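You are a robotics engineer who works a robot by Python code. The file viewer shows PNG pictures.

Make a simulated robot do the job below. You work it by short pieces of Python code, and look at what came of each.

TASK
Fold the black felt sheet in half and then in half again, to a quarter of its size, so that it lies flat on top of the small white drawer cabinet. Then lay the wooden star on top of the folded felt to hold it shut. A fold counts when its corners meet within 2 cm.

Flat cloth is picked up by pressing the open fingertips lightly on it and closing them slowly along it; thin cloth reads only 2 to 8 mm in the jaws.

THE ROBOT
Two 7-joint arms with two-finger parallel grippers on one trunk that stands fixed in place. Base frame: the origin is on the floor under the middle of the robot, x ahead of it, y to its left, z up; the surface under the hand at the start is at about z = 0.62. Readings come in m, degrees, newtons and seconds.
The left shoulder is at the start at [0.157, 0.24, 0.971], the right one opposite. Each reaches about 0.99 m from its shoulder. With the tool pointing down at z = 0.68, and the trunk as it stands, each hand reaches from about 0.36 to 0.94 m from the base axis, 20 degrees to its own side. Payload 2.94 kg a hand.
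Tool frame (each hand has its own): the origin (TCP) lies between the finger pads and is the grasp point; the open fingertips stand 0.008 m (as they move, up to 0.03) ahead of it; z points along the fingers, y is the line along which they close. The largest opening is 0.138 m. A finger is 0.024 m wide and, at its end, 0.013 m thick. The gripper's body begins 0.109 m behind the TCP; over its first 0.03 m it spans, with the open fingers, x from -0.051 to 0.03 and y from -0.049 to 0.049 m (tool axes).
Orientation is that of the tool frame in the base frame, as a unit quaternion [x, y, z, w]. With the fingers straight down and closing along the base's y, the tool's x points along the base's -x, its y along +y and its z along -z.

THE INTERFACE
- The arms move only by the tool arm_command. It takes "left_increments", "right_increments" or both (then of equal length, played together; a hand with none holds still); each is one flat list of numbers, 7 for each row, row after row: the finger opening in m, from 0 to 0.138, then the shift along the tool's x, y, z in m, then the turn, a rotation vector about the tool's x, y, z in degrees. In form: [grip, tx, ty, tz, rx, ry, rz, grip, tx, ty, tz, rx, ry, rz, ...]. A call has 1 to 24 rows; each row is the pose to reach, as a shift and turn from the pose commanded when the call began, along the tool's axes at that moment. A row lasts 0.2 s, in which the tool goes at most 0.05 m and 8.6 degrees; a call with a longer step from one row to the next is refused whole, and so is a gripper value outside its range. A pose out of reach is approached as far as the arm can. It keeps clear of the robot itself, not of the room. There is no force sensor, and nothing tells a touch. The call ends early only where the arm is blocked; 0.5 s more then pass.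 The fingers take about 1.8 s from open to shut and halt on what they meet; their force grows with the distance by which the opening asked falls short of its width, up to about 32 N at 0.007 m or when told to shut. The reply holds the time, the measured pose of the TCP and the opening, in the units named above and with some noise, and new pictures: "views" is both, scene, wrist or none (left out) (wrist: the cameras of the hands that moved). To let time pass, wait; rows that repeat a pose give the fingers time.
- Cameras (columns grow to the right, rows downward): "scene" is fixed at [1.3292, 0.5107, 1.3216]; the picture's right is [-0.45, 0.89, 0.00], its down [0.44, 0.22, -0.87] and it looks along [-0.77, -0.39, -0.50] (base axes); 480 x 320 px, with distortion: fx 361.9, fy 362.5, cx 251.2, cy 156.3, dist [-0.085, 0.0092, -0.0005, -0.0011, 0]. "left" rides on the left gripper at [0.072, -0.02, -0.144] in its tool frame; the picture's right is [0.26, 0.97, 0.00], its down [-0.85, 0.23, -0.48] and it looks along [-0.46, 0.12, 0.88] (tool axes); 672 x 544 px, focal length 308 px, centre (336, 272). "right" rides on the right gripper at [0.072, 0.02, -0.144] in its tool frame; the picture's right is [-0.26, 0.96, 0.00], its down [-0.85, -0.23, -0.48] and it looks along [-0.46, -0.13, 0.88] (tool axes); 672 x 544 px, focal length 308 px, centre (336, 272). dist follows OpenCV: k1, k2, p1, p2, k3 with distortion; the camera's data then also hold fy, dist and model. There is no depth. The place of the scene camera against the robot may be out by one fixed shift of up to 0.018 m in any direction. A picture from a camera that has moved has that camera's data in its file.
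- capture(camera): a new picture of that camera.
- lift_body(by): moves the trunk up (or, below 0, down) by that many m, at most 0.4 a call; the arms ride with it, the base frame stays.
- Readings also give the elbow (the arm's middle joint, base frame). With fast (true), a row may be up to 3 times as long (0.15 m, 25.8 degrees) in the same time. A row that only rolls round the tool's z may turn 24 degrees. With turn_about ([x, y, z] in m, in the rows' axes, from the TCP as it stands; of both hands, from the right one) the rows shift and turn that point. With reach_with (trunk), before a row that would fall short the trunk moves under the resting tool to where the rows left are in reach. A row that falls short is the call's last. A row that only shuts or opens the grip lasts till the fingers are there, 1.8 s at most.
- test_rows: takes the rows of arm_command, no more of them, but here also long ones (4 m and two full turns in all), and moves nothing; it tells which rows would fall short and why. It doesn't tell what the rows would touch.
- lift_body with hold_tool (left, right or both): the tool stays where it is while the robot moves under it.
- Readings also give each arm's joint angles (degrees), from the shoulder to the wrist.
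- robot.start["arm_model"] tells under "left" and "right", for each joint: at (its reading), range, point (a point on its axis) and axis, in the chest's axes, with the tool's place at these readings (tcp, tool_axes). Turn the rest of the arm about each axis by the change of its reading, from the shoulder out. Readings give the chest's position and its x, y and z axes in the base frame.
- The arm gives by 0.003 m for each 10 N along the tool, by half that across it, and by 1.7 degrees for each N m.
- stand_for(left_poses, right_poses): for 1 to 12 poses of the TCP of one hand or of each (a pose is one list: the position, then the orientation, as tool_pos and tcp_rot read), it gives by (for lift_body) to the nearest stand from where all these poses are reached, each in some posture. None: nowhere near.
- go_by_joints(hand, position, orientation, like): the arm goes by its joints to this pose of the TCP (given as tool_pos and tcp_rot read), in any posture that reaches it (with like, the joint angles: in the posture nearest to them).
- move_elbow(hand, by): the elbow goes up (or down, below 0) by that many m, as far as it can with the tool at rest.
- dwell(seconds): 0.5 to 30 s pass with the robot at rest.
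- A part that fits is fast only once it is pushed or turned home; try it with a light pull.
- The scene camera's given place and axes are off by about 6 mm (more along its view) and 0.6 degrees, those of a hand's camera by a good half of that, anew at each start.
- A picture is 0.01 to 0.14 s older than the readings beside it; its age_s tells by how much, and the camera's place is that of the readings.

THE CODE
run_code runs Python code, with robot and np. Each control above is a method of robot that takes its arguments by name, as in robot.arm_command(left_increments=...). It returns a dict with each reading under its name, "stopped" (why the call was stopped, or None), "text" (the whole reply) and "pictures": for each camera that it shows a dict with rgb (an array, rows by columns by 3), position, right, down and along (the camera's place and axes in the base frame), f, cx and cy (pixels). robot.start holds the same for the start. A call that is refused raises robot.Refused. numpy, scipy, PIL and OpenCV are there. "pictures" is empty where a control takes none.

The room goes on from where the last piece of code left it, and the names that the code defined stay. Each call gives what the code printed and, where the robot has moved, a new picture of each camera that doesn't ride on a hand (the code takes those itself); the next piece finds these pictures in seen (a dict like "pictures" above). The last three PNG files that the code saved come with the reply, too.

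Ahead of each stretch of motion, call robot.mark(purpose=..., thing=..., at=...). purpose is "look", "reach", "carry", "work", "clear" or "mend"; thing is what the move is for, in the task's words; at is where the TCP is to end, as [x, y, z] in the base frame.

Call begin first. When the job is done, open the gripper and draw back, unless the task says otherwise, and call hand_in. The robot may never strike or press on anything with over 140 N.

Request:
begin()

```text
The code runs in /workdir/runs/start0.
clock: 0.0
left_tool_pos: [0.6144, 0.1868, 1.0018]
left_tcp_rot: [0.0, 1.0, 0.0, 0.001]
left_grip_width: 0.1381
left_joint angles: [116.4, 66.3, -52.4, 104.0, 117.2, -115.2, 73.5]
left_elbow: [0.4342, 0.4513, 1.1024]
right_tool_pos: [0.58, -0.1998, 0.9936]
right_tcp_rot: [0.0, 1.0, 0.0, 0.0]
right_grip_width: 0.1379
right_joint angles: [113.3, 70.1, -48.0, 111.2, 120.3, -115.2, 77.3]
right_elbow: [0.4228, -0.4781, 1.0929]
trunk travel left (down, up): [-0.125, 0.609]
chest position: [0.1102, 0.0, 0.954]
chest axes: [[0.9523, -0.0002, -0.3051], [0.0002, 1.0, 0.0], [0.3051, -0.0001, 0.9523]]
at 0 s; pictures: scene
```

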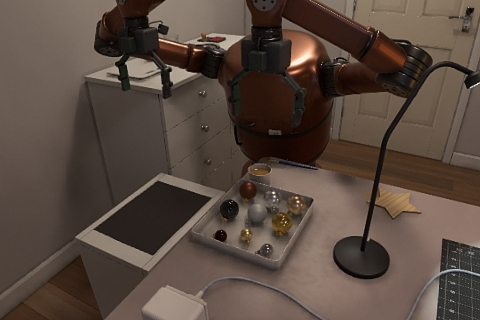

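```python
import numpy as np, cv2
from PIL import Image
print(robot.start.keys())
print(robot.start['text'])
print(robot.start['arm_model'])
P={}
for c in ['scene','left','right']:
    r=robot.capture(camera=c)
    p=r['pictures'][c]; P[c]=p
    print(c,{k:v for k,v in p.items() if k!='rgb'})
    im=Image.fromarray(p['rgb'])
    if c=='scene': im=im.resize((1440,960),Image.LANCZOS)
    im.save(f'{c}0.png')
```

```text
dict_keys(['stopped', 'text', 'clock', 'left_tool_pos', 'left_tcp_rot', 'left_grip_width', 'left_joint angles', 'left_elbow', 'right_tool_pos', 'right_tcp_rot', 'right_grip_width', 'right_joint angles', 'right_elbow', 'trunk travel left (down, up)', 'chest position', 'chest axes', 'pictures', 'arm_model'])
clock: 0.0
left_tool_pos: [0.6144, 0.1868, 1.0018]
left_tcp_rot: [0.0, 1.0, 0.0, 0.001]
left_grip_width: 0.1381
left_joint angles: [116.4, 66.3, -52.4, 104.0, 117.2, -115.2, 73.5]
left_elbow: [0.4342, 0.4513, 1.1024]
right_tool_pos: [0.58, -0.1998, 0.9936]
right_tcp_rot: [0.0, 1.0, 0.0, 0.0]
right_grip_width: 0.1379
right_joint angles: [113.3, 70.1, -48.0, 111.2, 120.3, -115.2, 77.3]
right_elbow: [0.4228, -0.4781, 1.0929]
trunk travel left (down, up): [-0.125, 0.609]
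chest position: [0.1102, 0.0, 0.954]
chest axes: [[0.9523, -0.0002, -0.3051], [0.0002, 1.0, 0.0], [0.3051, -0.0001, 0.9523]]
{'left': {'at': [116.37, 66.27, -52.39, 103.99, 117.2, -115.17, 73.47], 'range': [[-66.0, 170.0], [-23.0, 147.0], [-147.0, 147.0], [2.0, 144.0], [-164.0, 164.0], [-115.0, 115.0], [-172.0, 172.0]], 'point': [[0.0195, 0.175, 0.0], [0.0391, 0.2396, 0.0302], [0.1049, 0.311, 0.0865], [0.2671, 0.4544, 0.2377], [0.2999, 0.3723, 0.3113], [0.3868, 0.187, 0.4441], [0.4036, 0.187, 0.3917]], 'axis': [[0.0001, -0.9553, -0.2955], [-0.4446, -0.2648, 0.8557], [-0.5865, -0.636, -0.5015], [0.7654, -0.2326, -0.6001], [-0.1153, 0.8677, -0.4835], [-0.913, -0.2843, -0.2926], [-0.3052, 0.0, 0.9523]], 'slides': [False, False, False, False, False, False, False], 'tcp': [0.4652, 0.187, 0.1994], 'tool_axes': [[-0.9523, 0.0002, -0.3052], [0.0002, 1.0, 0.0001], [0.3052, 0.0, -0.9523]]}, 'right': {'at': [113.31, 70.14, -47.97, 111.21, 120.35, -115.17, 77.27], 'range': [[-66.0, 170.0], [-23.0, 147.0], [-147.0, 147.0], [2.0, 144.0], [-164.0, 164.0], [-115.0, 115.0], [-172.0, 172.0]], 'point': [[0.0195, -0.1749, 0.0], [0.0396, -0.2399, 0.0291], [0.1017, -0.3176, 0.0813], [0.2555, -0.4774, 0.2244], [0.2817, -0.3924, 0.2973], [0.3567, -0.1994, 0.4262], [0.3735, -0.1994, 0.3739]], 'axis': [[-0.0002, -0.9553, 0.2955], [0.3961, -0.2714, -0.8772], [0.5532, -0.692, 0.4639], [-0.7849, -0.2462, 0.5686], [0.0603, 0.883, 0.4655], [0.9288, -0.2204, 0.2979], [0.3054, -0.0004, -0.9522]], 'slides': [False, False, False, False, False, False, False], 'tcp': [0.4352, -0.1995, 0.1815], 'tool_axes': [[-0.9522, 0.0001, -0.3054], [0.0002, 1.0, -0.0004], [0.3054, -0.0004, -0.9522]]}}
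scene {'position': array([1.3292, 0.5107, 1.3216]), 'right': array([-0.4514,  0.8923,  0.    ]), 'down': array([ 0.4432,  0.2242, -0.8679]), 'along': array([-0.7745, -0.3918, -0.4967]), 'f': 361.9, 'cx': 251.2, 'cy': 156.3, 'fy': 362.5, 'dist': array([-0.085 ,  0.0092, -0.0005, -0.0011,  0.    ]), 'model': 'radial', 'age_s': 0.072}
left {'position': array([0.5424, 0.1677, 1.1466]), 'right': array([-2.609e-01,  9.654e-01, -7.000e-04]), 'down': array([0.8495, 0.2299, 0.4749]), 'along': array([ 0.4586,  0.1233, -0.88  ]), 'f': 308.1, 'cx': 336.0, 'cy': 272.0, 'age_s': 0.042}
right {'position': array([ 0.5071, -0.1812,  1.1388]), 'right': array([ 2.625e-01,  9.649e-01, -5.000e-04]), 'down': array([ 0.8483, -0.2306,  0.4765]), 'along': array([ 0.4597, -0.1255, -0.8792]), 'f': 308.1, 'cx': 336.0, 'cy': 272.0, 'age_s': 0.05}
at 0 s; pictures: scene0.png, left0.png, right0.png
```

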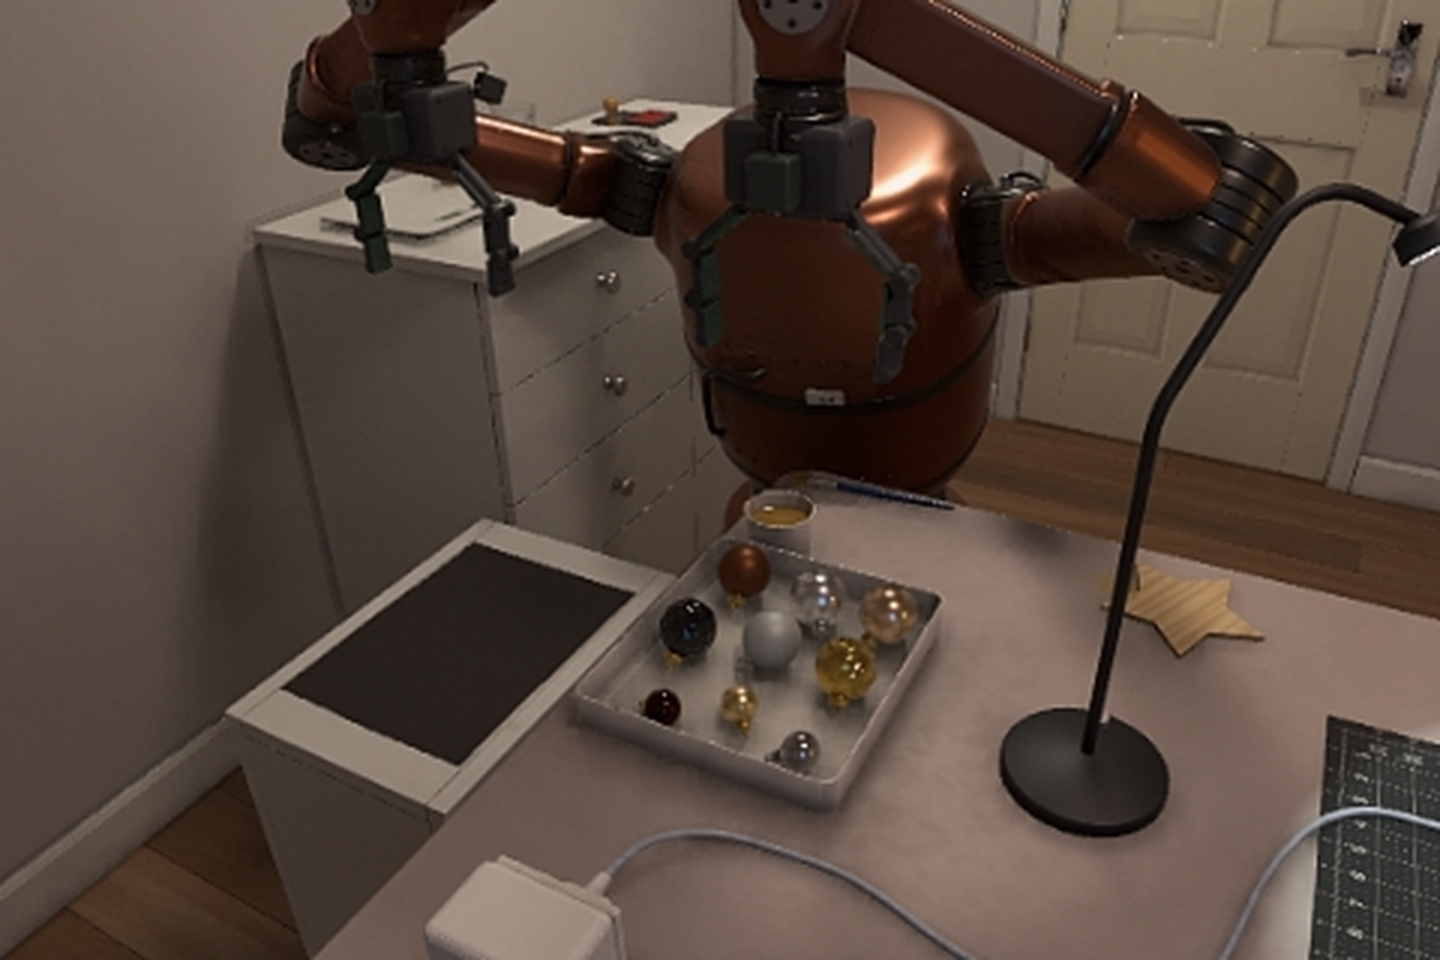

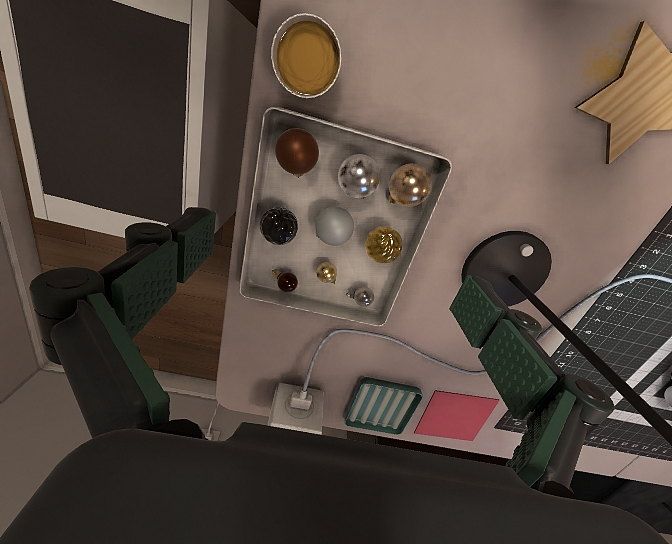

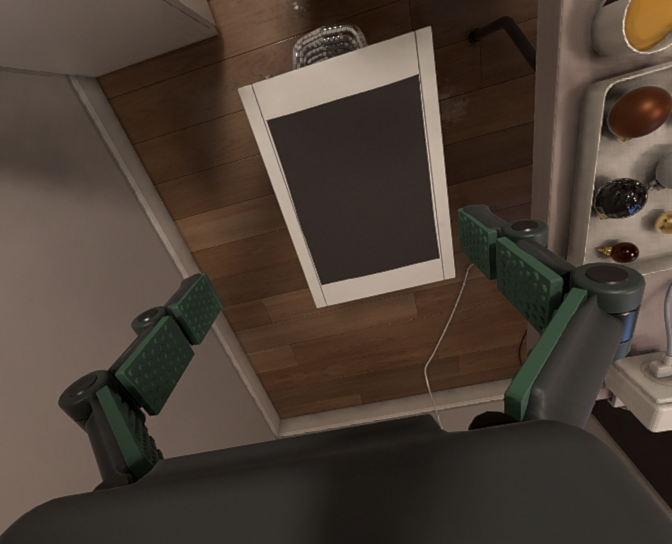

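```python
from scipy.spatial.transform import Rotation as Rot
def ray(p,uv):
    u,v=uv
    if 'dist' in p:
        K=np.array([[p['f'],0,p['cx']],[0,p.get('fy',p['f']),p['cy']],[0,0,1]])
        x,y=cv2.undistortPoints(np.array([[[u,v]]],float),K,np.array(p['dist'],float))[0,0]
    else:
        x,y=(u-p['cx'])/p['f'],(v-p['cy'])/p['f']
    d=np.array(p['along'])+x*np.array(p['right'])+y*np.array(p['down'])
    return np.array(p['position']),d/np.linalg.norm(d)
def onz(p,uv,z):
    o,d=ray(p,uv); return o+d*(z-o[2])/d[2]
def tri(*obs):
    A=np.zeros((3,3));b=np.zeros(3);rs=[]
    for p,uv in obs:
        o,d=ray(p,uv);M=np.eye(3)-np.outer(d,d);A+=M;b+=M@o;rs.append((o,M))
    X=np.linalg.solve(A,b)
    return X,[round(float(np.linalg.norm(M@(X-o))),4) for o,M in rs]
def proj(p,X):
    X=np.atleast_2d(np.array(X,float))-np.array(p['position'])
    z=X@p['along'];x=X@p['right']/z;y=X@p['down']/z
    if 'dist' in p:
        k1,k2,p1,p2,k3=p['dist'];r2=x*x+y*y;s=1+k1*r2+k2*r2*r2
        x,y=x*s+2*p1*x*y+p2*(r2+2*x*x),y*s+p1*(r2+2*y*y)+2*p2*x*y
    return np.stack([p['cx']+p['f']*x,p['cy']+p.get('fy',p['f'])*y],-1)
def crop(p,box,s,name,gamma=0.7,grid=20):
    x0,y0,x1,y1=box
    im=p['rgb'][y0:y1,x0:x1].astype(float)/255
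    im=(im**gamma*255).astype(np.uint8)
    im=cv2.resize(im,None,fx=s,fy=s,interpolation=cv2.INTER_CUBIC)
    if grid:
      for x in range((x0//grid+1)*grid,x1,grid):
        X=int((x-x0+.5)*s);cv2.line(im,(X,0),(X,8),(255,255,0),1);cv2.putText(im,str(x),(X-12,20),0,.4,(255,255,0),1)
      for y in range((y0//grid+1)*grid,y1,grid):
        Y=int((y-y0+.5)*s);cv2.line(im,(0,Y),(8,Y),(255,255,0),1);cv2.putText(im,str(y),(10,Y+4),0,.4,(255,255,0),1)
    Image.fromarray(im).save(name)
np.set_printoptions(precision=4,suppress=True)
S=lambda u,v:((u+.5)/3-.5,(v+.5)/3-.5)
for n,a,b in [('A',(268,121),S(478,543)),('B',(418,75),S(634,593)),('C',(440,259),S(459,765)),('D',(322,284),S(281,689)),
   ('cabA',(238,89),S(484,519)),('cabB',(430,27),S(676,576)),('cabC',(455,277),S(443,814)),('cabD',(317,307),S(226,713))]:
    print(n,tri((P['right'],a),(P['scene'],b)))
print(tri((P['right'],(322,284)),(P['left'],(46,194))))
print(tri((P['right'],(317,307)),(P['left'],(35,217))))
crop(P['right'],(220,10,480,320),3,'a.png')
crop(P['left'],(0,0,260,280),3,'b.png')
crop(P['left'],(520,0,672,200),4,'c.png')
```

```text
A (array([ 0.4989, -0.2912,  0.5875]), [0.0022, 0.0022])
B (array([ 0.5034, -0.0558,  0.595 ]), [0.0034, 0.0034])
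C (array([ 0.8123, -0.0548,  0.6014]), [0.0014, 0.0014])
D (array([ 0.8095, -0.292 ,  0.5942]), [0.0024, 0.0024])
cabA (array([ 0.4461, -0.3224,  0.5834]), [0.0, 0.0])
cabB (array([ 0.4512, -0.0314,  0.5937]), [0.0037, 0.0037])
cabC (array([ 0.8629, -0.03  ,  0.5987]), [0.0005, 0.0005])
cabD (array([ 0.8607, -0.3172,  0.593 ]), [0.0043, 0.0043])
(array([ 0.8088, -0.2929,  0.6003]), [0.0008, 0.0008])
(array([ 0.8596, -0.3189,  0.6012]), [0.0006, 0.0006])
at 0 s; pictures: a.png, b.png, c.png
```

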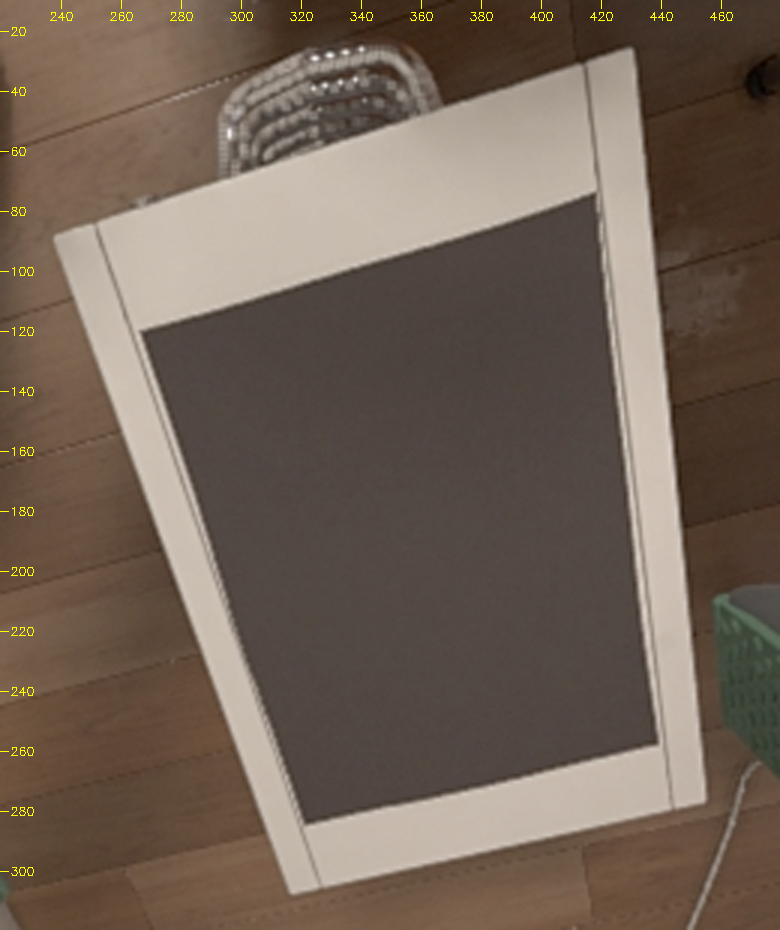

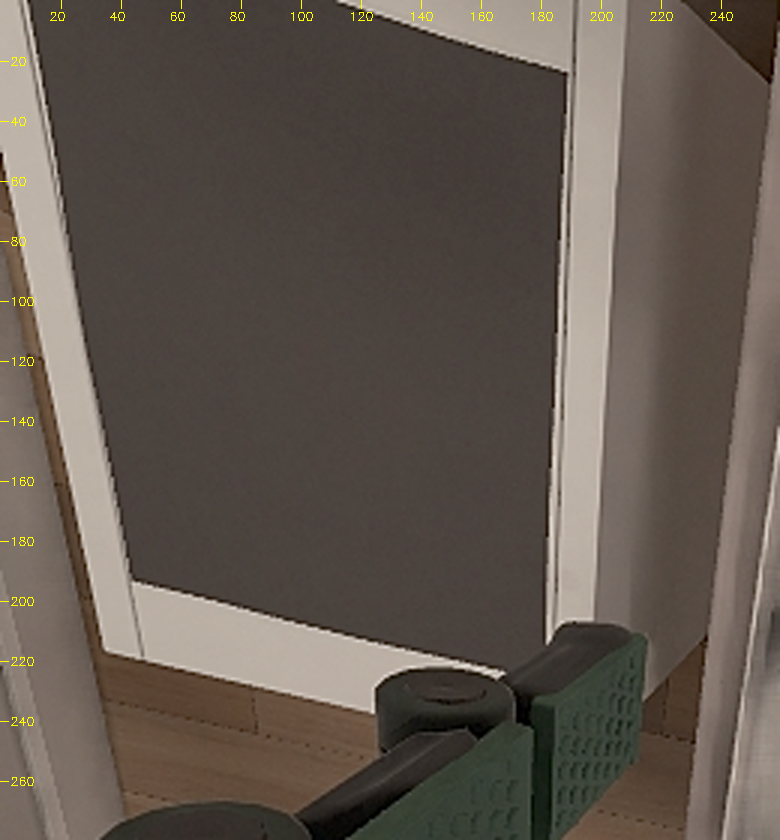

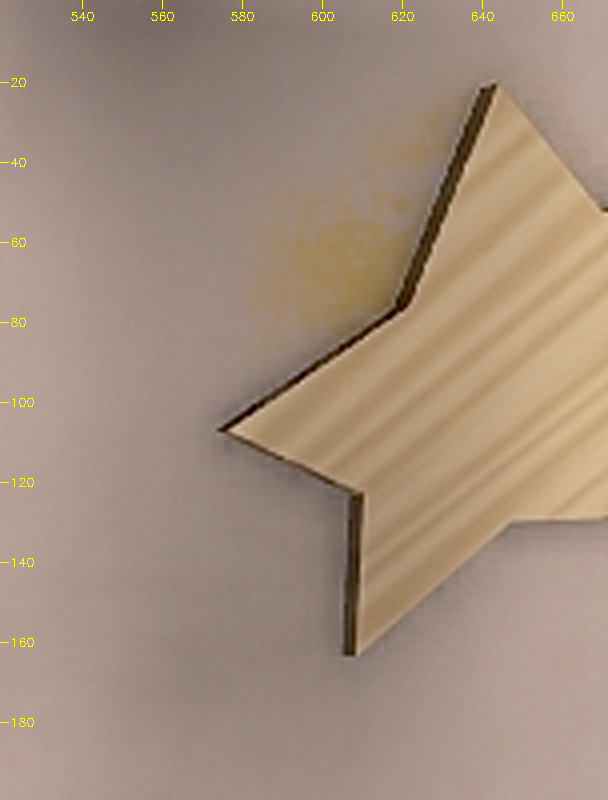

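```python
L,R,SC=P['left'],P['right'],P['scene']
print('D',tri((R,(321.3,284.3)),(L,(43.7,193))))
print('B',tri((R,(418.3,73.7)),(L,(188.7,23.7))))
print('cabD',tri((R,(316.3,307.3)),(L,(34.3,216.3))))
for z in (0.59,0.6,0.61):
    print(z,[onz(R,uv,z)[:2] for uv in [(266.7,120),(418.3,73.7),(439,257.5),(321.3,284.3)]])
print('cab',[onz(R,uv,.6)[:2] for uv in [(237.5,88.5),(430.5,25.5),(455.5,277),(316.3,307.3)]])
crop(SC,(340,160,450,240),8,'a.png',grid=10)
crop(SC,(60,150,320,320),5,'b.png',grid=10)
print('star',tri((L,(609,163)),(SC,S(1180,655))))
print('lamp',tri((L,(513,277)),(SC,S(1088,752))))
print('tray', tri((L,(452,163)),(SC,S(943,597))), tri((L,(385,324)),(SC,S(833,788))), tri((L,(241,294)),(SC,S(576,688))))
print('cup',tri((L,(306,55)),(SC,S(780,510))))
```

```text
D (array([ 0.8066, -0.2937,  0.604 ]), [0.0004, 0.0004])
B (array([ 0.4995, -0.0556,  0.6082]), [0.0003, 0.0003])
cabD (array([ 0.8593, -0.3205,  0.601 ]), [0.0001, 0.0001])
0.59 [array([ 0.4983, -0.2939]), array([ 0.4996, -0.0513]), array([ 0.816 , -0.0547]), array([ 0.814 , -0.2965])]
0.6 [array([ 0.4985, -0.2918]), array([ 0.4998, -0.0537]), array([ 0.8103, -0.057 ]), array([ 0.8084, -0.2944])]
0.61 [array([ 0.4986, -0.2898]), array([ 0.4999, -0.0561]), array([ 0.8047, -0.0593]), array([ 0.8028, -0.2923])]
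cab [array([ 0.4471, -0.3186]), array([ 0.4479, -0.0295]), array([ 0.8627, -0.0298]), array([ 0.86  , -0.3208])]
star (array([0.5164, 0.5177, 0.7285]), [0.0066, 0.0066])
lamp (array([0.6916, 0.4723, 0.7478]), [0.0062, 0.0062])
tray (array([0.5667, 0.3151, 0.7546]), [0.0044, 0.0044]) (array([0.8181, 0.3183, 0.7553]), [0.0041, 0.0041]) (array([0.8173, 0.0957, 0.7584]), [0.0006, 0.0006])
cup (array([0.5061, 0.1238, 0.7558]), [0.0013, 0.0013])
at 0 s; pictures: a.png, b.png
```

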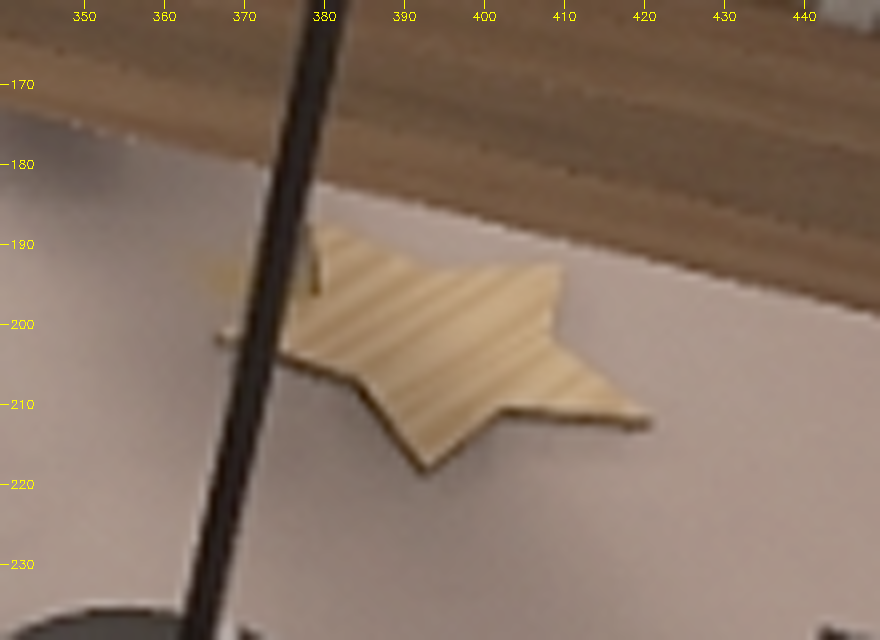

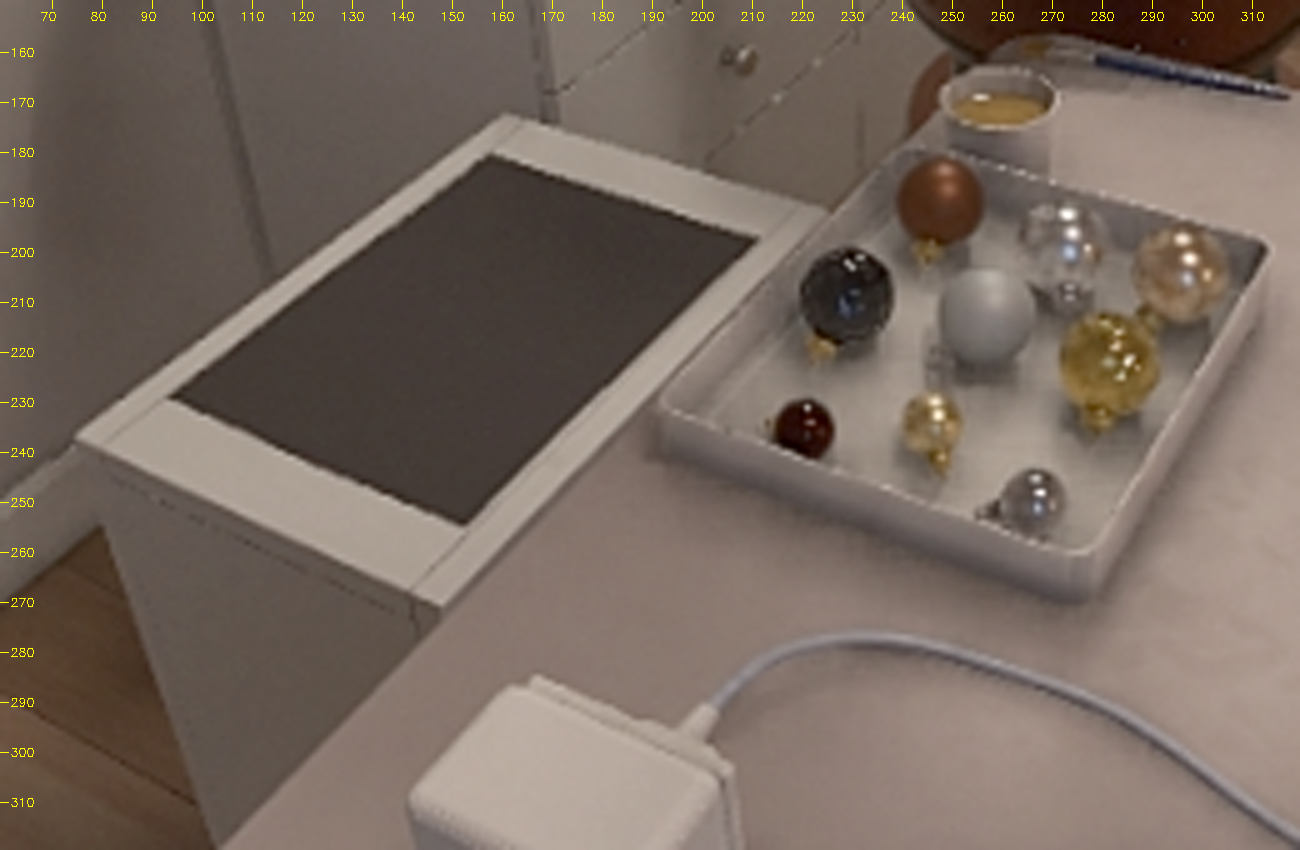

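```python
from scipy.spatial.transform import Slerp
st=robot.start
CMD={h:[np.array(st[h+'_tool_pos'],float),Rot.from_quat(st[h+'_tcp_rot']),0.138] for h in ('left','right')}
DOWN=Rot.from_quat([0,1,0,0])
def ori(yaw=0,tx=0,ty=0):
    # yaw about base z, then tilt about base x / base y (deg)
    return Rot.from_euler('y',ty,degrees=True)*Rot.from_euler('x',tx,degrees=True)*Rot.from_euler('z',yaw,degrees=True)*DOWN
def tip(w):
    s=-0.0593+5*w
    return 0.008+0.1*(np.sqrt(1-s*s)-0.776)
def rows(h,poses):
    p0,R0,_=CMD[h];out=[]
    for p,Rr,g in poses:
        out+= [float(np.clip(g,0,0.138))]+list(map(float,R0.inv().apply(np.array(p)-p0)))+list(map(float,np.degrees((R0.inv()*Rr).as_rotvec())))
    return out
def lin(a,b,n,ease=False):
    sl=Slerp([0,1],Rot.concatenate([a[1],b[1]]));o=[]
    for i in range(1,n+1):
        t=i/n
        if ease: t=0.5*t+0.5*(0.5-0.5*np.cos(np.pi*t))
        o.append([np.array(a[0])*(1-t)+np.array(b[0])*t,sl(t),a[2]*(1-t)+b[2]*t])
    return o
def show(r):
    print('t',r['clock'],'stopped',r['stopped'])
    for h in ('left','right'):
        p=np.array(r[h+'_tool_pos']);e=np.degrees((Rot.from_quat(r[h+'_tcp_rot'])*CMD[h][1].inv()).as_rotvec())
        print(h,p,'err',(p-CMD[h][0])*1000,'rot err',e.round(1),'grip',r[h+'_grip_width'],'J',r[h+'_joint angles'],'elb',r[h+'_elbow'])
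def go(left=None,right=None,views='none',**k):
    global last
    a={}
    if left: a['left_increments']=rows('left',left)
    if right: a['right_increments']=rows('right',right)
    r=robot.arm_command(views=views,**a,**k)
    if left: CMD['left']=[np.array(left[-1][0],float),left[-1][1],left[-1][2]]
    if right: CMD['right']=[np.array(right[-1][0],float),right[-1][1],right[-1][2]]
    show(r);last=r
    if r['stopped']: print(r['text'])
    return r
def test(left=None,right=None):
    a={}
    if left: a['left_increments']=rows('left',left)
    if right: a['right_increments']=rows('right',right)
    r=robot.test_rows(**a);print(r['text']);return r
def pl(p,Rr): return list(map(float,p))+list(map(float,Rr.as_quat()))
print(ori(-90).as_matrix(),ori(-90,ty=-35).as_matrix())
for tilt in (0,30,45):
    lp=[[[0.775,-0.09,0.70],ori(-90),.06],[[0.775,-0.09,0.635],ori(-90),.06],[[0.65,-0.09,0.73],ori(-90,ty=-tilt/2),0],[[0.54,-0.09,0.65],ori(-90,ty=-tilt),0],[[0.49,-0.09,0.70],ori(-90,ty=-tilt),0]]
    rp=[[[p[0],-0.26,p[2]],Rr*Rot.from_euler('z',180,degrees=True),g] for p,Rr,g in lp]
    print('tilt',tilt)
    test(lp,rp)
    print(robot.stand_for(left_poses=[pl(p,q) for p,q,g in lp],right_poses=[pl(p,q) for p,q,g in rp])['text'])
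```

```text
[[-0.  1.  0.]
 [ 1.  0.  0.]
 [ 0.  0. -1.]] [[-0.      0.8192  0.5736]
 [ 1.      0.      0.    ]
 [-0.      0.5736 -0.8192]]
tilt 0
right hand would fall short: row 5 (row 5: joint 4 at its end (1 is at the shoulder); short by 0.007 m and 0.0 degrees; another posture of the arm reaches the last pose; with reach_with the robot looks for a place from which the rows are in reach)
by: -0.1
tilt 30
right hand would fall short: row 4, 5 (row 4: joint 4, 6 at its end (1 is at the shoulder); short by 0.044 m and 5.0 degrees; another posture of the arm reaches the last pose; with reach_with the robot looks for a place from which the rows are in reach)
by: None
tilt 45
right hand would fall short: row 4, 5 (row 4: joint 4, 6 at its end (1 is at the shoulder); short by 0.066 m and 11.0 degrees; the last pose is in reach with the trunk moved by 0.1 m; with reach_with the robot looks for a place from which the rows are in reach)
by: None
at 0 s; pictures: scene
```

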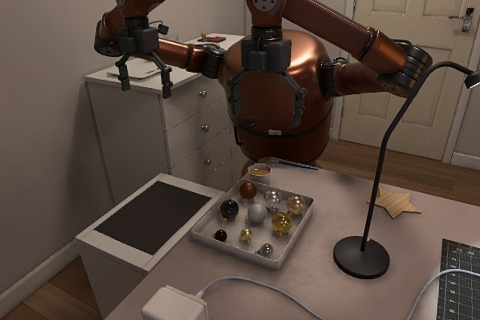

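```python
def bez(a,b,ctrl,n):
    sl=Slerp([0,1],Rot.concatenate([a[1],b[1]]));o=[]
    for i in range(1,n+1):
        t=i/n; t=0.5*t+0.5*(0.5-0.5*np.cos(np.pi*t))
        p=(1-t)**2*np.array(a[0])+2*t*(1-t)*np.array(ctrl)+t*t*np.array(b[0])
        o.append([p,sl(t),a[2]*(1-t)+b[2]*t])
    return o
lp=bez(CMD['left'],[[0.778,-0.092,0.72],ori(-90),.06],[0.76,-0.09,0.97],17)
rp=bez(CMD['right'],[[0.778,-0.258,0.72],ori(90),.06],[0.76,-0.30,0.92],17)
print(min(np.linalg.norm((a[0]-b[0])[:2]) for a,b in zip(lp,rp)))
t=test(lp,rp)
if 'short' not in t['text']:
    robot.mark(purpose='reach',thing='black felt sheet, far corners',at=[0.778,-0.258,0.72])
    r=go(lp,rp,views='wrist')
    P1={c:robot.capture(camera=c)['pictures'][c] for c in ('left','right')}
    for c in P1: Image.fromarray(P1[c]['rgb']).save(c+'1.png')
```

```text
0.166
every row is in reach
t 6.0 stopped None
left [ 0.7823 -0.0933  0.7151] err [ 4.3 -1.3 -4.9] rot err [ 0.2  1.5 -0.2] grip 0.0601 J [114.2, 26.4, -77.1, 78.9, 94.8, -88.6, -13.4] elb [0.5277, 0.2201, 1.0217]
right [ 0.7844 -0.2588  0.7132] err [ 6.4 -0.8 -6.8] rot err [0.2 1.1 0.2] grip 0.06 J [99.1, 69.8, -70.5, 103.7, 94.3, -88.1, -33.8] elb [0.4345, -0.4912, 1.0125]
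at 6 s; pictures: scene, left1.png, right1.png
```

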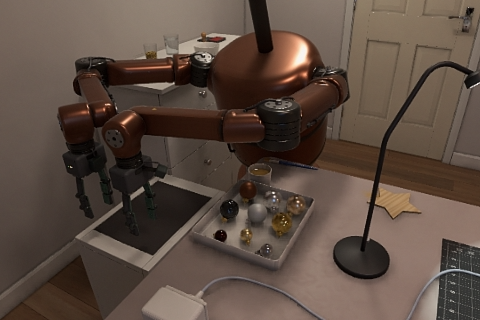

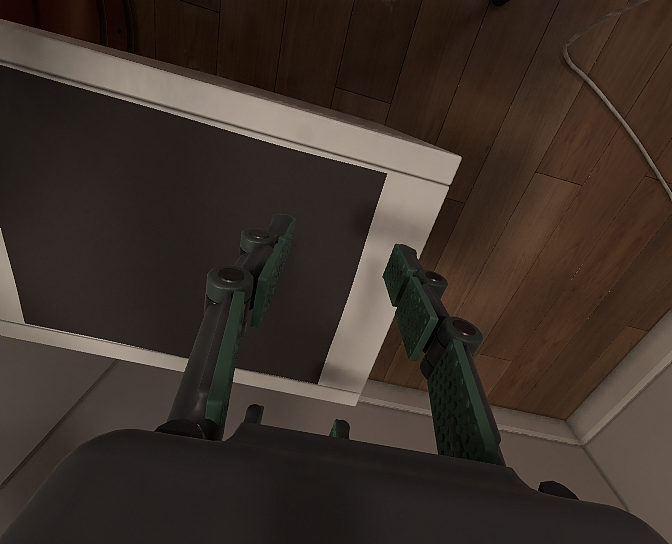

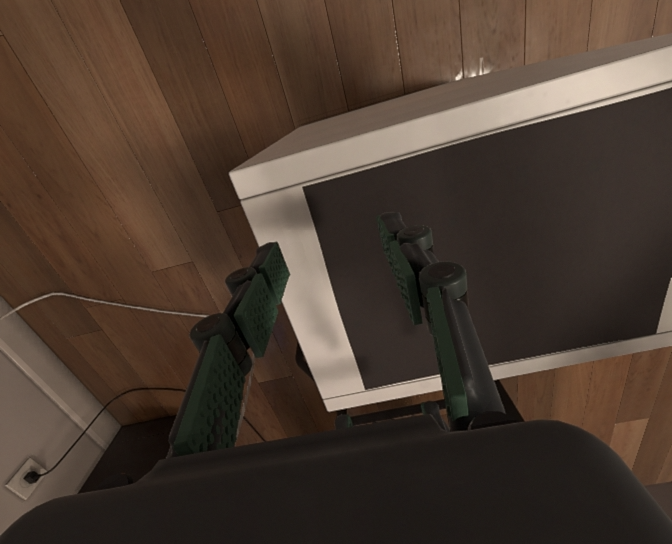

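```python
print(last['text'])
P1={}
for c in ('left','right'):
    r=robot.capture(camera=c);P1[c]=r['pictures'][c];print(r['text']); print({k:v for k,v in P1[c].items() if k!='rgb'})
def corner(p,uv,w=4):
    g=cv2.cvtColor(p['rgb'],cv2.COLOR_RGB2GRAY).astype(np.float32)
    return cv2.cornerSubPix(g,np.array([[uv]],np.float32),(w,w),(-1,-1),(3,40,0.01))[0,0]
L1,R1=P1['left'],P1['right']
for n,a,b,c in [('C',(387,173),(365,389),(439,257.5)),('D',(318,384),(303,186),(321.3,284.3)),('cabC',(461,157),(328,411),(455.5,277)),('cabD',(356,405),(229,173),(316.3,307.3))]:
    a=corner(L1,a);b=corner(R1,b);c=corner(R,c,3)
    print(n,a,b,c,tri((L1,a),(R1,b)),tri((L1,a),(R1,b),(R,c)))
a=corner(L1,(24,323));print('A',a,tri((L1,a),(R,(266.7,120))))
b=corner(R1,(657,333));print('B',b,tri((R1,b),(R,(418.3,73.7)),(L,(188.7,23.7))))
```

```text
clock: 6.0
left_tool_pos: [0.7823, -0.0933, 0.7151]
left_tcp_rot: [0.708, 0.706, -0.008, -0.011]
left_grip_width: 0.0601
left_joint angles: [114.2, 26.4, -77.1, 78.9, 94.8, -88.6, -13.4]
left_elbow: [0.5277, 0.2201, 1.0217]
right_tool_pos: [0.7844, -0.2588, 0.7132]
right_tcp_rot: [0.708, -0.706, -0.008, 0.006]
right_grip_width: 0.06
right_joint angles: [99.1, 69.8, -70.5, 103.7, 94.3, -88.1, -33.8]
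right_elbow: [0.4345, -0.4912, 1.0125]
left joints allow a turn about the tool's z of: [140.0, -200.0]
right joints allow a turn about the tool's z of: [210.0, -120.0]
trunk travel left (down, up): [-0.125, 0.609]
chest position: [0.1949, 0.0005, 0.9549]
chest axes: [[0.9213, 0.0001, -0.3888], [0.0001, 1.0, 0.0005], [0.3888, -0.0005, 0.9213]]
taken
{'position': array([ 0.7672, -0.0209,  0.8602]), 'right': array([ 0.9657,  0.2587, -0.0239]), 'down': array([ 0.2399, -0.8525,  0.4645]), 'along': array([ 0.0997, -0.4542, -0.8853]), 'f': 308.1, 'cx': 336.0, 'cy': 272.0, 'age_s': 0.052}
taken
{'position': array([ 0.7685, -0.3328,  0.8591]), 'right': array([-0.9661,  0.2577,  0.0187]), 'down': array([0.2355, 0.8487, 0.4735]), 'along': array([ 0.1061,  0.4618, -0.8806]), 'f': 308.1, 'cx': 336.0, 'cy': 272.0, 'age_s': 0.027}
C [387.0507 171.2146] [365.2455 390.3   ] [439.2501 257.5838] (array([ 0.807 , -0.0517,  0.6182]), [0.0023, 0.0023]) (array([ 0.8058, -0.0547,  0.6162]), [0.0047, 0.0034, 0.0063])
D [316.5856 384.3564] [301.7688 184.7358] [320.8408 284.6284] (array([ 0.8068, -0.2867,  0.6168]), [0.0033, 0.0033]) (array([ 0.8055, -0.2896,  0.6137]), [0.0052, 0.0037, 0.005])
cabC [461.462  156.8218] [327.6042 411.343 ] [454.8229 276.7111] (array([ 0.857 , -0.0278,  0.6171]), [0.0018, 0.0018]) (array([ 0.8558, -0.0304,  0.6157]), [0.0043, 0.0024, 0.0057])
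cabD [354.718  405.6899] [228.2567 172.4595] [316.6319 307.7458] (array([ 0.8582, -0.3097,  0.6145]), [0.003, 0.003]) (array([ 0.8574, -0.3134,  0.6117]), [0.0047, 0.004, 0.0054])
A [ 24.7933 323.3667] (array([ 0.5002, -0.2915,  0.6109]), [0.0024, 0.0024])
B [655.6904 333.7169] (array([ 0.5007, -0.0535,  0.6173]), [0.0034, 0.0043, 0.0017])
at 6 s; pictures: none, as the robot has not moved
```

```python
from scipy.optimize import least_squares
def adj(p,e):
    # e: shift (cam axes) + rotvec (cam axes)
    M=np.stack([p['right'],p['down'],p['along']],1)
    M2=M@Rot.from_rotvec(e[3:]).as_matrix()
    q=dict(p);q['position']=np.array(p['position'])+M@e[:3];q['right'],q['down'],q['along']=M2.T
    return q
OBS=[('right',R,'A',(266.7,120)),('right',R,'B',(418.3,73.7)),('right',R,'C',(439.2,257.6)),('right',R,'D',(321,284.5)),
('right',R,'a',(237.5,88.5)),('right',R,'b',(430.5,25.5)),('right',R,'c',(455,276.8)),('right',R,'d',(316.5,307.6)),
('left',L,'D',(43.7,193)),('left',L,'B',(188.7,23.7)),('left',L,'d',(34.3,216.3)),
('left',L1,'C',(387.05,171.2)),('left',L1,'D',(316.6,384.4)),('left',L1,'c',(461.5,156.8)),('left',L1,'d',(354.7,405.7)),('left',L1,'A',(24.8,323.4)),
('right',R1,'C',(365.2,390.3)),('right',R1,'D',(301.8,184.7)),('right',R1,'c',(327.6,411.3)),('right',R1,'d',(228.3,172.5)),('right',R1,'B',(655.7,333.7))]
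for n,(u,v) in dict(A=(490,153),B=(759,238),C=(465,525),D=(169,397),a=(507,113),c=(441,606),d=(75,437)).items():
    OBS.append(('scene',SC,n,(60+(u+.5)/5-.5,150+(v+.5)/5-.5)))
names='ABCDabcd'
def ba(OBS):
    def f(x):
        E={'left':x[0:6],'right':x[6:12],'scene':x[12:18]};z=x[18]
        X={n:np.r_[x[19+2*i:21+2*i],z+(0.0015 if n.isupper() else 0)] for i,n in enumerate(names)}
        r=[(proj(adj(p,E[c]),X[n])[0]-uv)/0.6 for c,p,n,uv in OBS]
        r+=[x[0:3]/.002,x[3:6]/.0035,x[6:9]/.002,x[9:12]/.0035,x[12:15]/.01,x[15:18]/.007]
        return np.concatenate(r)
    x0=np.r_[np.zeros(18),.615,.5,-.29,.5,-.055,.805,-.055,.805,-.29,.45,-.32,.45,-.03,.86,-.03,.86,-.32]
    s=least_squares(f,x0,x_scale=0.001);cov=np.linalg.inv(s.jac.T@s.jac)
    print('cost',s.cost,'z',s.x[18],'+-',cov[18,18]**.5);print(s.x[:18].reshape(3,6));print(s.x[19:].reshape(-1,2))
    return s
s=ba(OBS);print(s.fun[:2*len(OBS)].round(1))
E={'left':s.x[0:6],'right':s.x[6:12],'scene':s.x[12:18]}
```

```text
cost 27.37837071040298 z 0.6217573029342052 +- 0.001697917854953883
[[-0.0089  0.0019 -0.0002 -0.0021 -0.0013  0.006 ]
 [ 0.0014 -0.0011  0.0013 -0.0051  0.006  -0.0022]
 [ 0.0014 -0.0149  0.0091  0.006  -0.0015  0.0042]]
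[[ 0.5036 -0.2843]
 [ 0.5032 -0.0559]
 [ 0.8008 -0.0561]
 [ 0.8    -0.2866]
 [ 0.4534 -0.3099]
 [ 0.4528 -0.0335]
 [ 0.8501 -0.0324]
 [ 0.8496 -0.3093]]
[-0.   1.5  1.   0.6  1.4  0.  -0.3  0.7  0.  -0.1  0.   0.  -0.4 -0.3
  0.8 -0.7 -0.3  0.   0.4 -0.7  1.8  0.7 -0.5  0.7 -0.5 -0.1  0.1 -0.1
 -0.5 -0.2 -1.1 -0.2 -0.2  0.4 -0.   0.5 -0.1  0.2 -0.5 -1.  -0.3 -1.1
 -0.3  0.2  0.1  0.1  0.5  0.5 -0.4 -0.4 -0.4  0.3 -0.1 -0.4  0.5 -0.5]
at 6 s; pictures: none, as the robot has not moved
```

```python
robot.mark(purpose='reach',thing='black felt sheet, far corners',at=[0.765,-0.258,0.668])
lp=lin(CMD['left'],[[0.765,-0.088,0.670],ori(-90),.056],5,True)
rp=lin(CMD['right'],[[0.765,-0.256,0.670],ori(90),.056],5,True)
r=go(lp,rp)
print(r['chest position'],r['chest axes'])
def cap(*cs,save=None):
    o={}
    for c in cs:
        o[c]=robot.capture(camera=c)['pictures'][c]
        if save:
            im=(255*(o[c]['rgb']/255.)**0.65).astype(np.uint8)
            if c=='scene': im=cv2.resize(im[120:300,40:280],None,fx=5,fy=5,interpolation=cv2.INTER_CUBIC)
            else: im=cv2.resize(im,None,fx=1.5,fy=1.5,interpolation=cv2.INTER_CUBIC)
            Image.fromarray(im).save(f'{c}{save}.png')
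    return o
P2=cap('left','right',save='2')
```

```text
t 9.6 stopped None
left [ 0.7845 -0.0798  0.6666] err [19.5  8.2 -3.4] rot err [0.2 0.4 0.8] grip 0.0563 J [110.9, 29.8, -78.7, 89.0, 89.3, -85.3, -6.2] elb [0.5304, 0.2489, 1.0071]
right [ 0.7809 -0.2557  0.6649] err [15.9  0.3 -5.1] rot err [0.4 0.6 0.2] grip 0.0561 J [94.6, 72.5, -70.9, 112.0, 89.4, -83.1, -28.8] elb [0.4138, -0.5098, 1.0037]
[0.226, 0.0001, 0.9559] [[0.9088, 0.0004, -0.4172], [-0.0002, 1.0, 0.0006], [0.4172, -0.0004, 0.9088]]
at 10 s; pictures: scene, left2.png, right2.png
```

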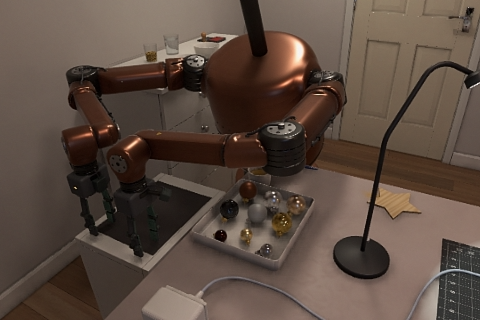

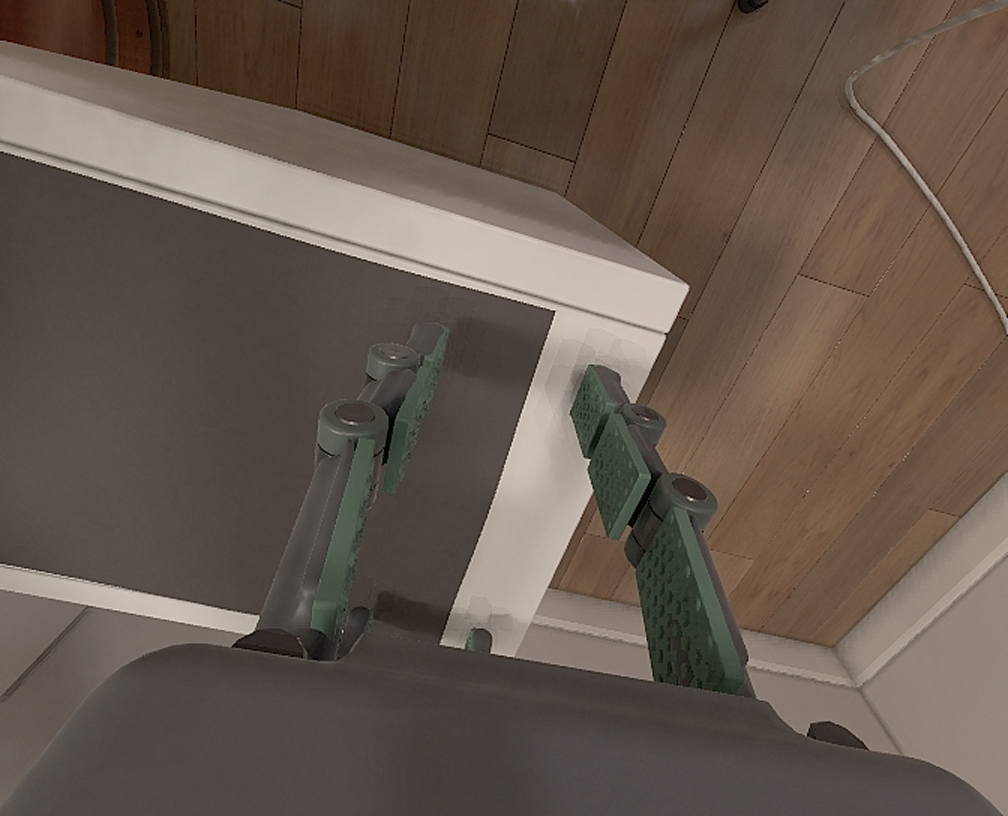

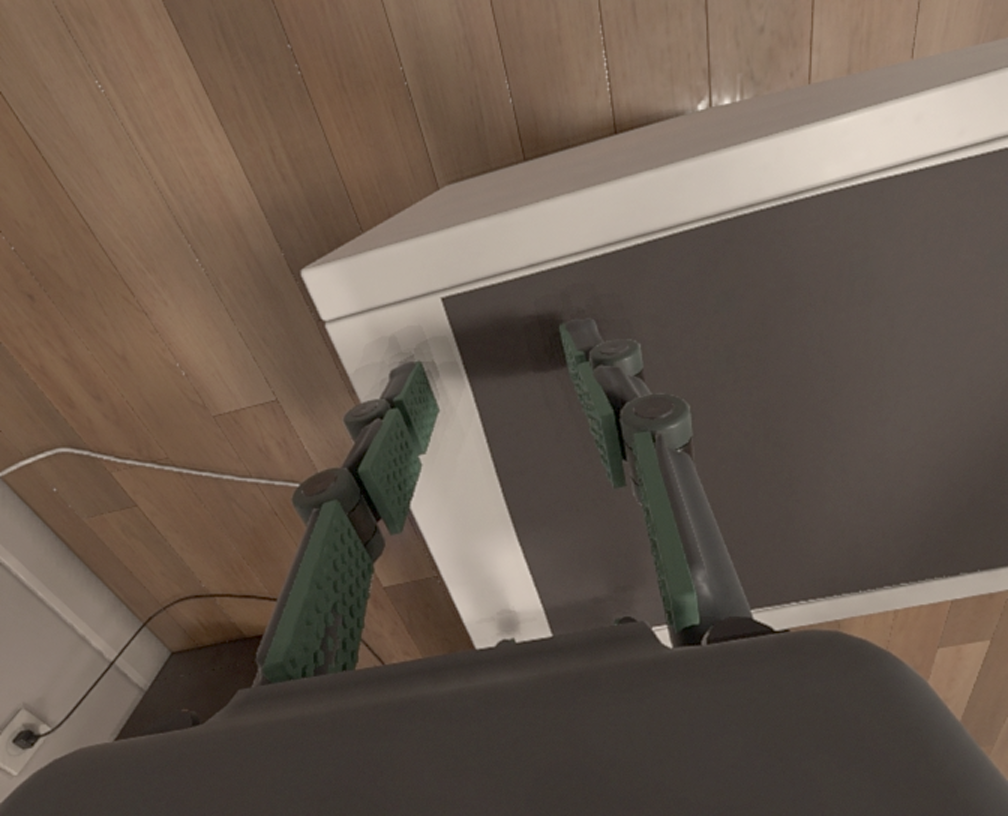

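```python
print(last['text'])
for c in ('left','right'): print({k:v for k,v in P2[c].items() if k!='rgb'})
r=robot.dwell(seconds=1.0);show(r);print(r['chest position'],r['chest axes'])
P2b=cap('left','right','scene')
Image.fromarray(np.hstack([cv2.resize((255*(p['rgb'][:220,150:400]/255.)**.6).astype(np.uint8),None,fx=3,fy=3,interpolation=cv2.INTER_CUBIC) for p in (SC,P2b['scene'])])).save('a.png')
```

```text
clock: 9.6
left_tool_pos: [0.7845, -0.0798, 0.6666]
left_tcp_rot: [0.702, 0.712, -0.001, -0.004]
left_grip_width: 0.0563
left_joint angles: [110.9, 29.8, -78.7, 89.0, 89.3, -85.3, -6.2]
left_elbow: [0.5304, 0.2489, 1.0071]
right_tool_pos: [0.7809, -0.2557, 0.6649]
right_tcp_rot: [0.708, -0.706, -0.006, 0.001]
right_grip_width: 0.0561
right_joint angles: [94.6, 72.5, -70.9, 112.0, 89.4, -83.1, -28.8]
right_elbow: [0.4138, -0.5098, 1.0037]
left joints allow a turn about the tool's z of: [140.0, -200.0]
right joints allow a turn about the tool's z of: [210.0, -130.0]
trunk travel left (down, up): [-0.125, 0.609]
chest position: [0.226, 0.0001, 0.9559]
chest axes: [[0.9088, 0.0004, -0.4172], [-0.0002, 1.0, 0.0006], [0.4172, -0.0004, 0.9088]]
{'position': array([ 0.7656, -0.0096,  0.8123]), 'right': array([ 0.9616,  0.2744, -0.0051]), 'down': array([ 0.2442, -0.847 ,  0.4721]), 'along': array([ 0.1252, -0.4552, -0.8815]), 'f': 308.1, 'cx': 336.0, 'cy': 272.0, 'age_s': 0.032}
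{'position': array([ 0.7638, -0.3291,  0.8088]), 'right': array([-0.9655,  0.2601,  0.0134]), 'down': array([0.2346, 0.8463, 0.4782]), 'along': array([ 0.113 ,  0.4649, -0.8781]), 'f': 308.1, 'cx': 336.0, 'cy': 272.0, 'age_s': 0.04}
t 10.6 stopped None
left [ 0.7795 -0.083   0.6607] err [14.5  5.  -9.3] rot err [0.4 1.4 0.3] grip 0.0563 J [110.1, 29.0, -78.3, 88.3, 89.5, -85.8, -6.8] elb [0.532, 0.2444, 1.0024]
right [ 0.7791 -0.2563  0.6606] err [14.1 -0.3 -9.4] rot err [-0.1  1.2  0. ] grip 0.0561 J [94.2, 72.0, -71.0, 111.5, 89.4, -83.6, -28.8] elb [0.4163, -0.511, 0.9983]
[0.2245, 0.0009, 0.9561] [[0.9096, 0.0002, -0.4156], [0.0, 1.0, 0.0005], [0.4156, -0.0004, 0.9096]]
at 11 s; pictures: scene, a.png
```

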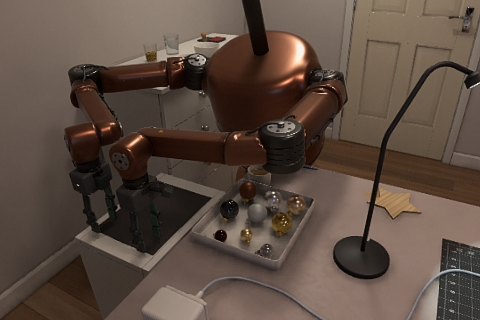

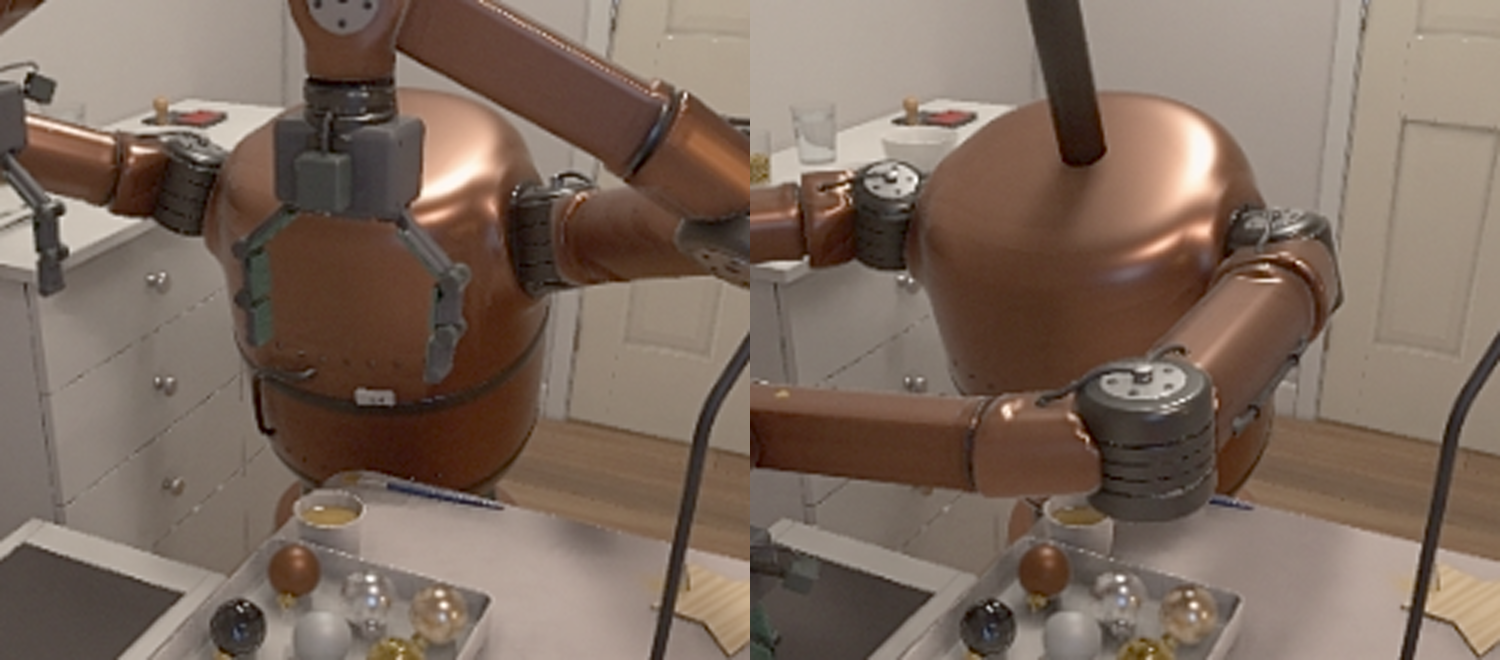

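```python
for i in range(4):
    r=robot.dwell(seconds=0.7);show(r);print(r['chest position'],r['chest axes'][2])
    if r['left_tool_pos'][2]<0.651: break
```

```text
t 11.3 stopped None
left [ 0.753  -0.0925  0.6739] err [-12.   -4.5   3.9] rot err [ 0.2  0.6 -0.6] grip 0.0563 J [111.2, 29.3, -79.1, 91.7, 90.1, -85.1, -4.3] elb [0.5305, 0.2432, 1.0112]
right [ 0.7597 -0.2582  0.6746] err [-5.3 -2.2  4.6] rot err [ 0.1 -0.1  0.2] grip 0.0561 J [95.3, 74.1, -72.0, 114.7, 89.8, -82.6, -27.4] elb [0.4081, -0.5175, 1.0086]
[0.2119, -0.0002, 0.9577] [0.4048, -0.0007, 0.9144]
t 12.0 stopped None
left [ 0.7671 -0.0858  0.6723] err [2.1 2.2 2.3] rot err [0.3 0.5 0.2] grip 0.0563 J [111.3, 29.8, -78.9, 91.1, 89.9, -85.2, -4.8] elb [0.5317, 0.2454, 1.0081]
right [ 0.7667 -0.2562  0.671 ] err [ 1.7 -0.2  1. ] rot err [ 0.1 -0.1  0.2] grip 0.0561 J [95.3, 73.8, -71.7, 114.3, 89.7, -82.8, -27.6] elb [0.4104, -0.5138, 1.0074]
[0.219, -0.0014, 0.956] [0.4111, -0.0003, 0.9116]
t 12.7 stopped None
left [ 0.7683 -0.0872  0.6696] err [ 3.3  0.8 -0.4] rot err [0.3 0.8 0.2] grip 0.0563 J [111.1, 29.8, -78.9, 91.0, 89.9, -85.4, -4.9] elb [0.5297, 0.2507, 1.0057]
right [ 0.7695 -0.2553  0.669 ] err [ 4.5  0.7 -1. ] rot err [0.1 0.6 0.1] grip 0.0561 J [95.2, 73.7, -71.7, 114.1, 89.8, -82.9, -27.7] elb [0.4088, -0.5126, 1.0076]
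[0.2214, 0.0007, 0.9562] [0.4143, -0.0002, 0.9102]
t 13.4 stopped None
left [ 0.765  -0.0874  0.6688] err [ 0.   0.6 -1.2] rot err [ 0.4  0.9 -0.1] grip 0.0563 J [111.1, 29.6, -78.9, 91.3, 89.9, -85.4, -4.6] elb [0.5267, 0.2484, 1.0069]
right [ 0.768  -0.2577  0.6688] err [ 3.  -1.7 -1.2] rot err [0.  0.5 0.1] grip 0.0561 J [95.1, 73.9, -71.6, 114.3, 89.7, -82.8, -27.6] elb [0.4102, -0.5167, 1.0051]
[0.2211, -0.0017, 0.9557] [0.4134, -0.0005, 0.9106]
at 13 s; pictures: scene
```

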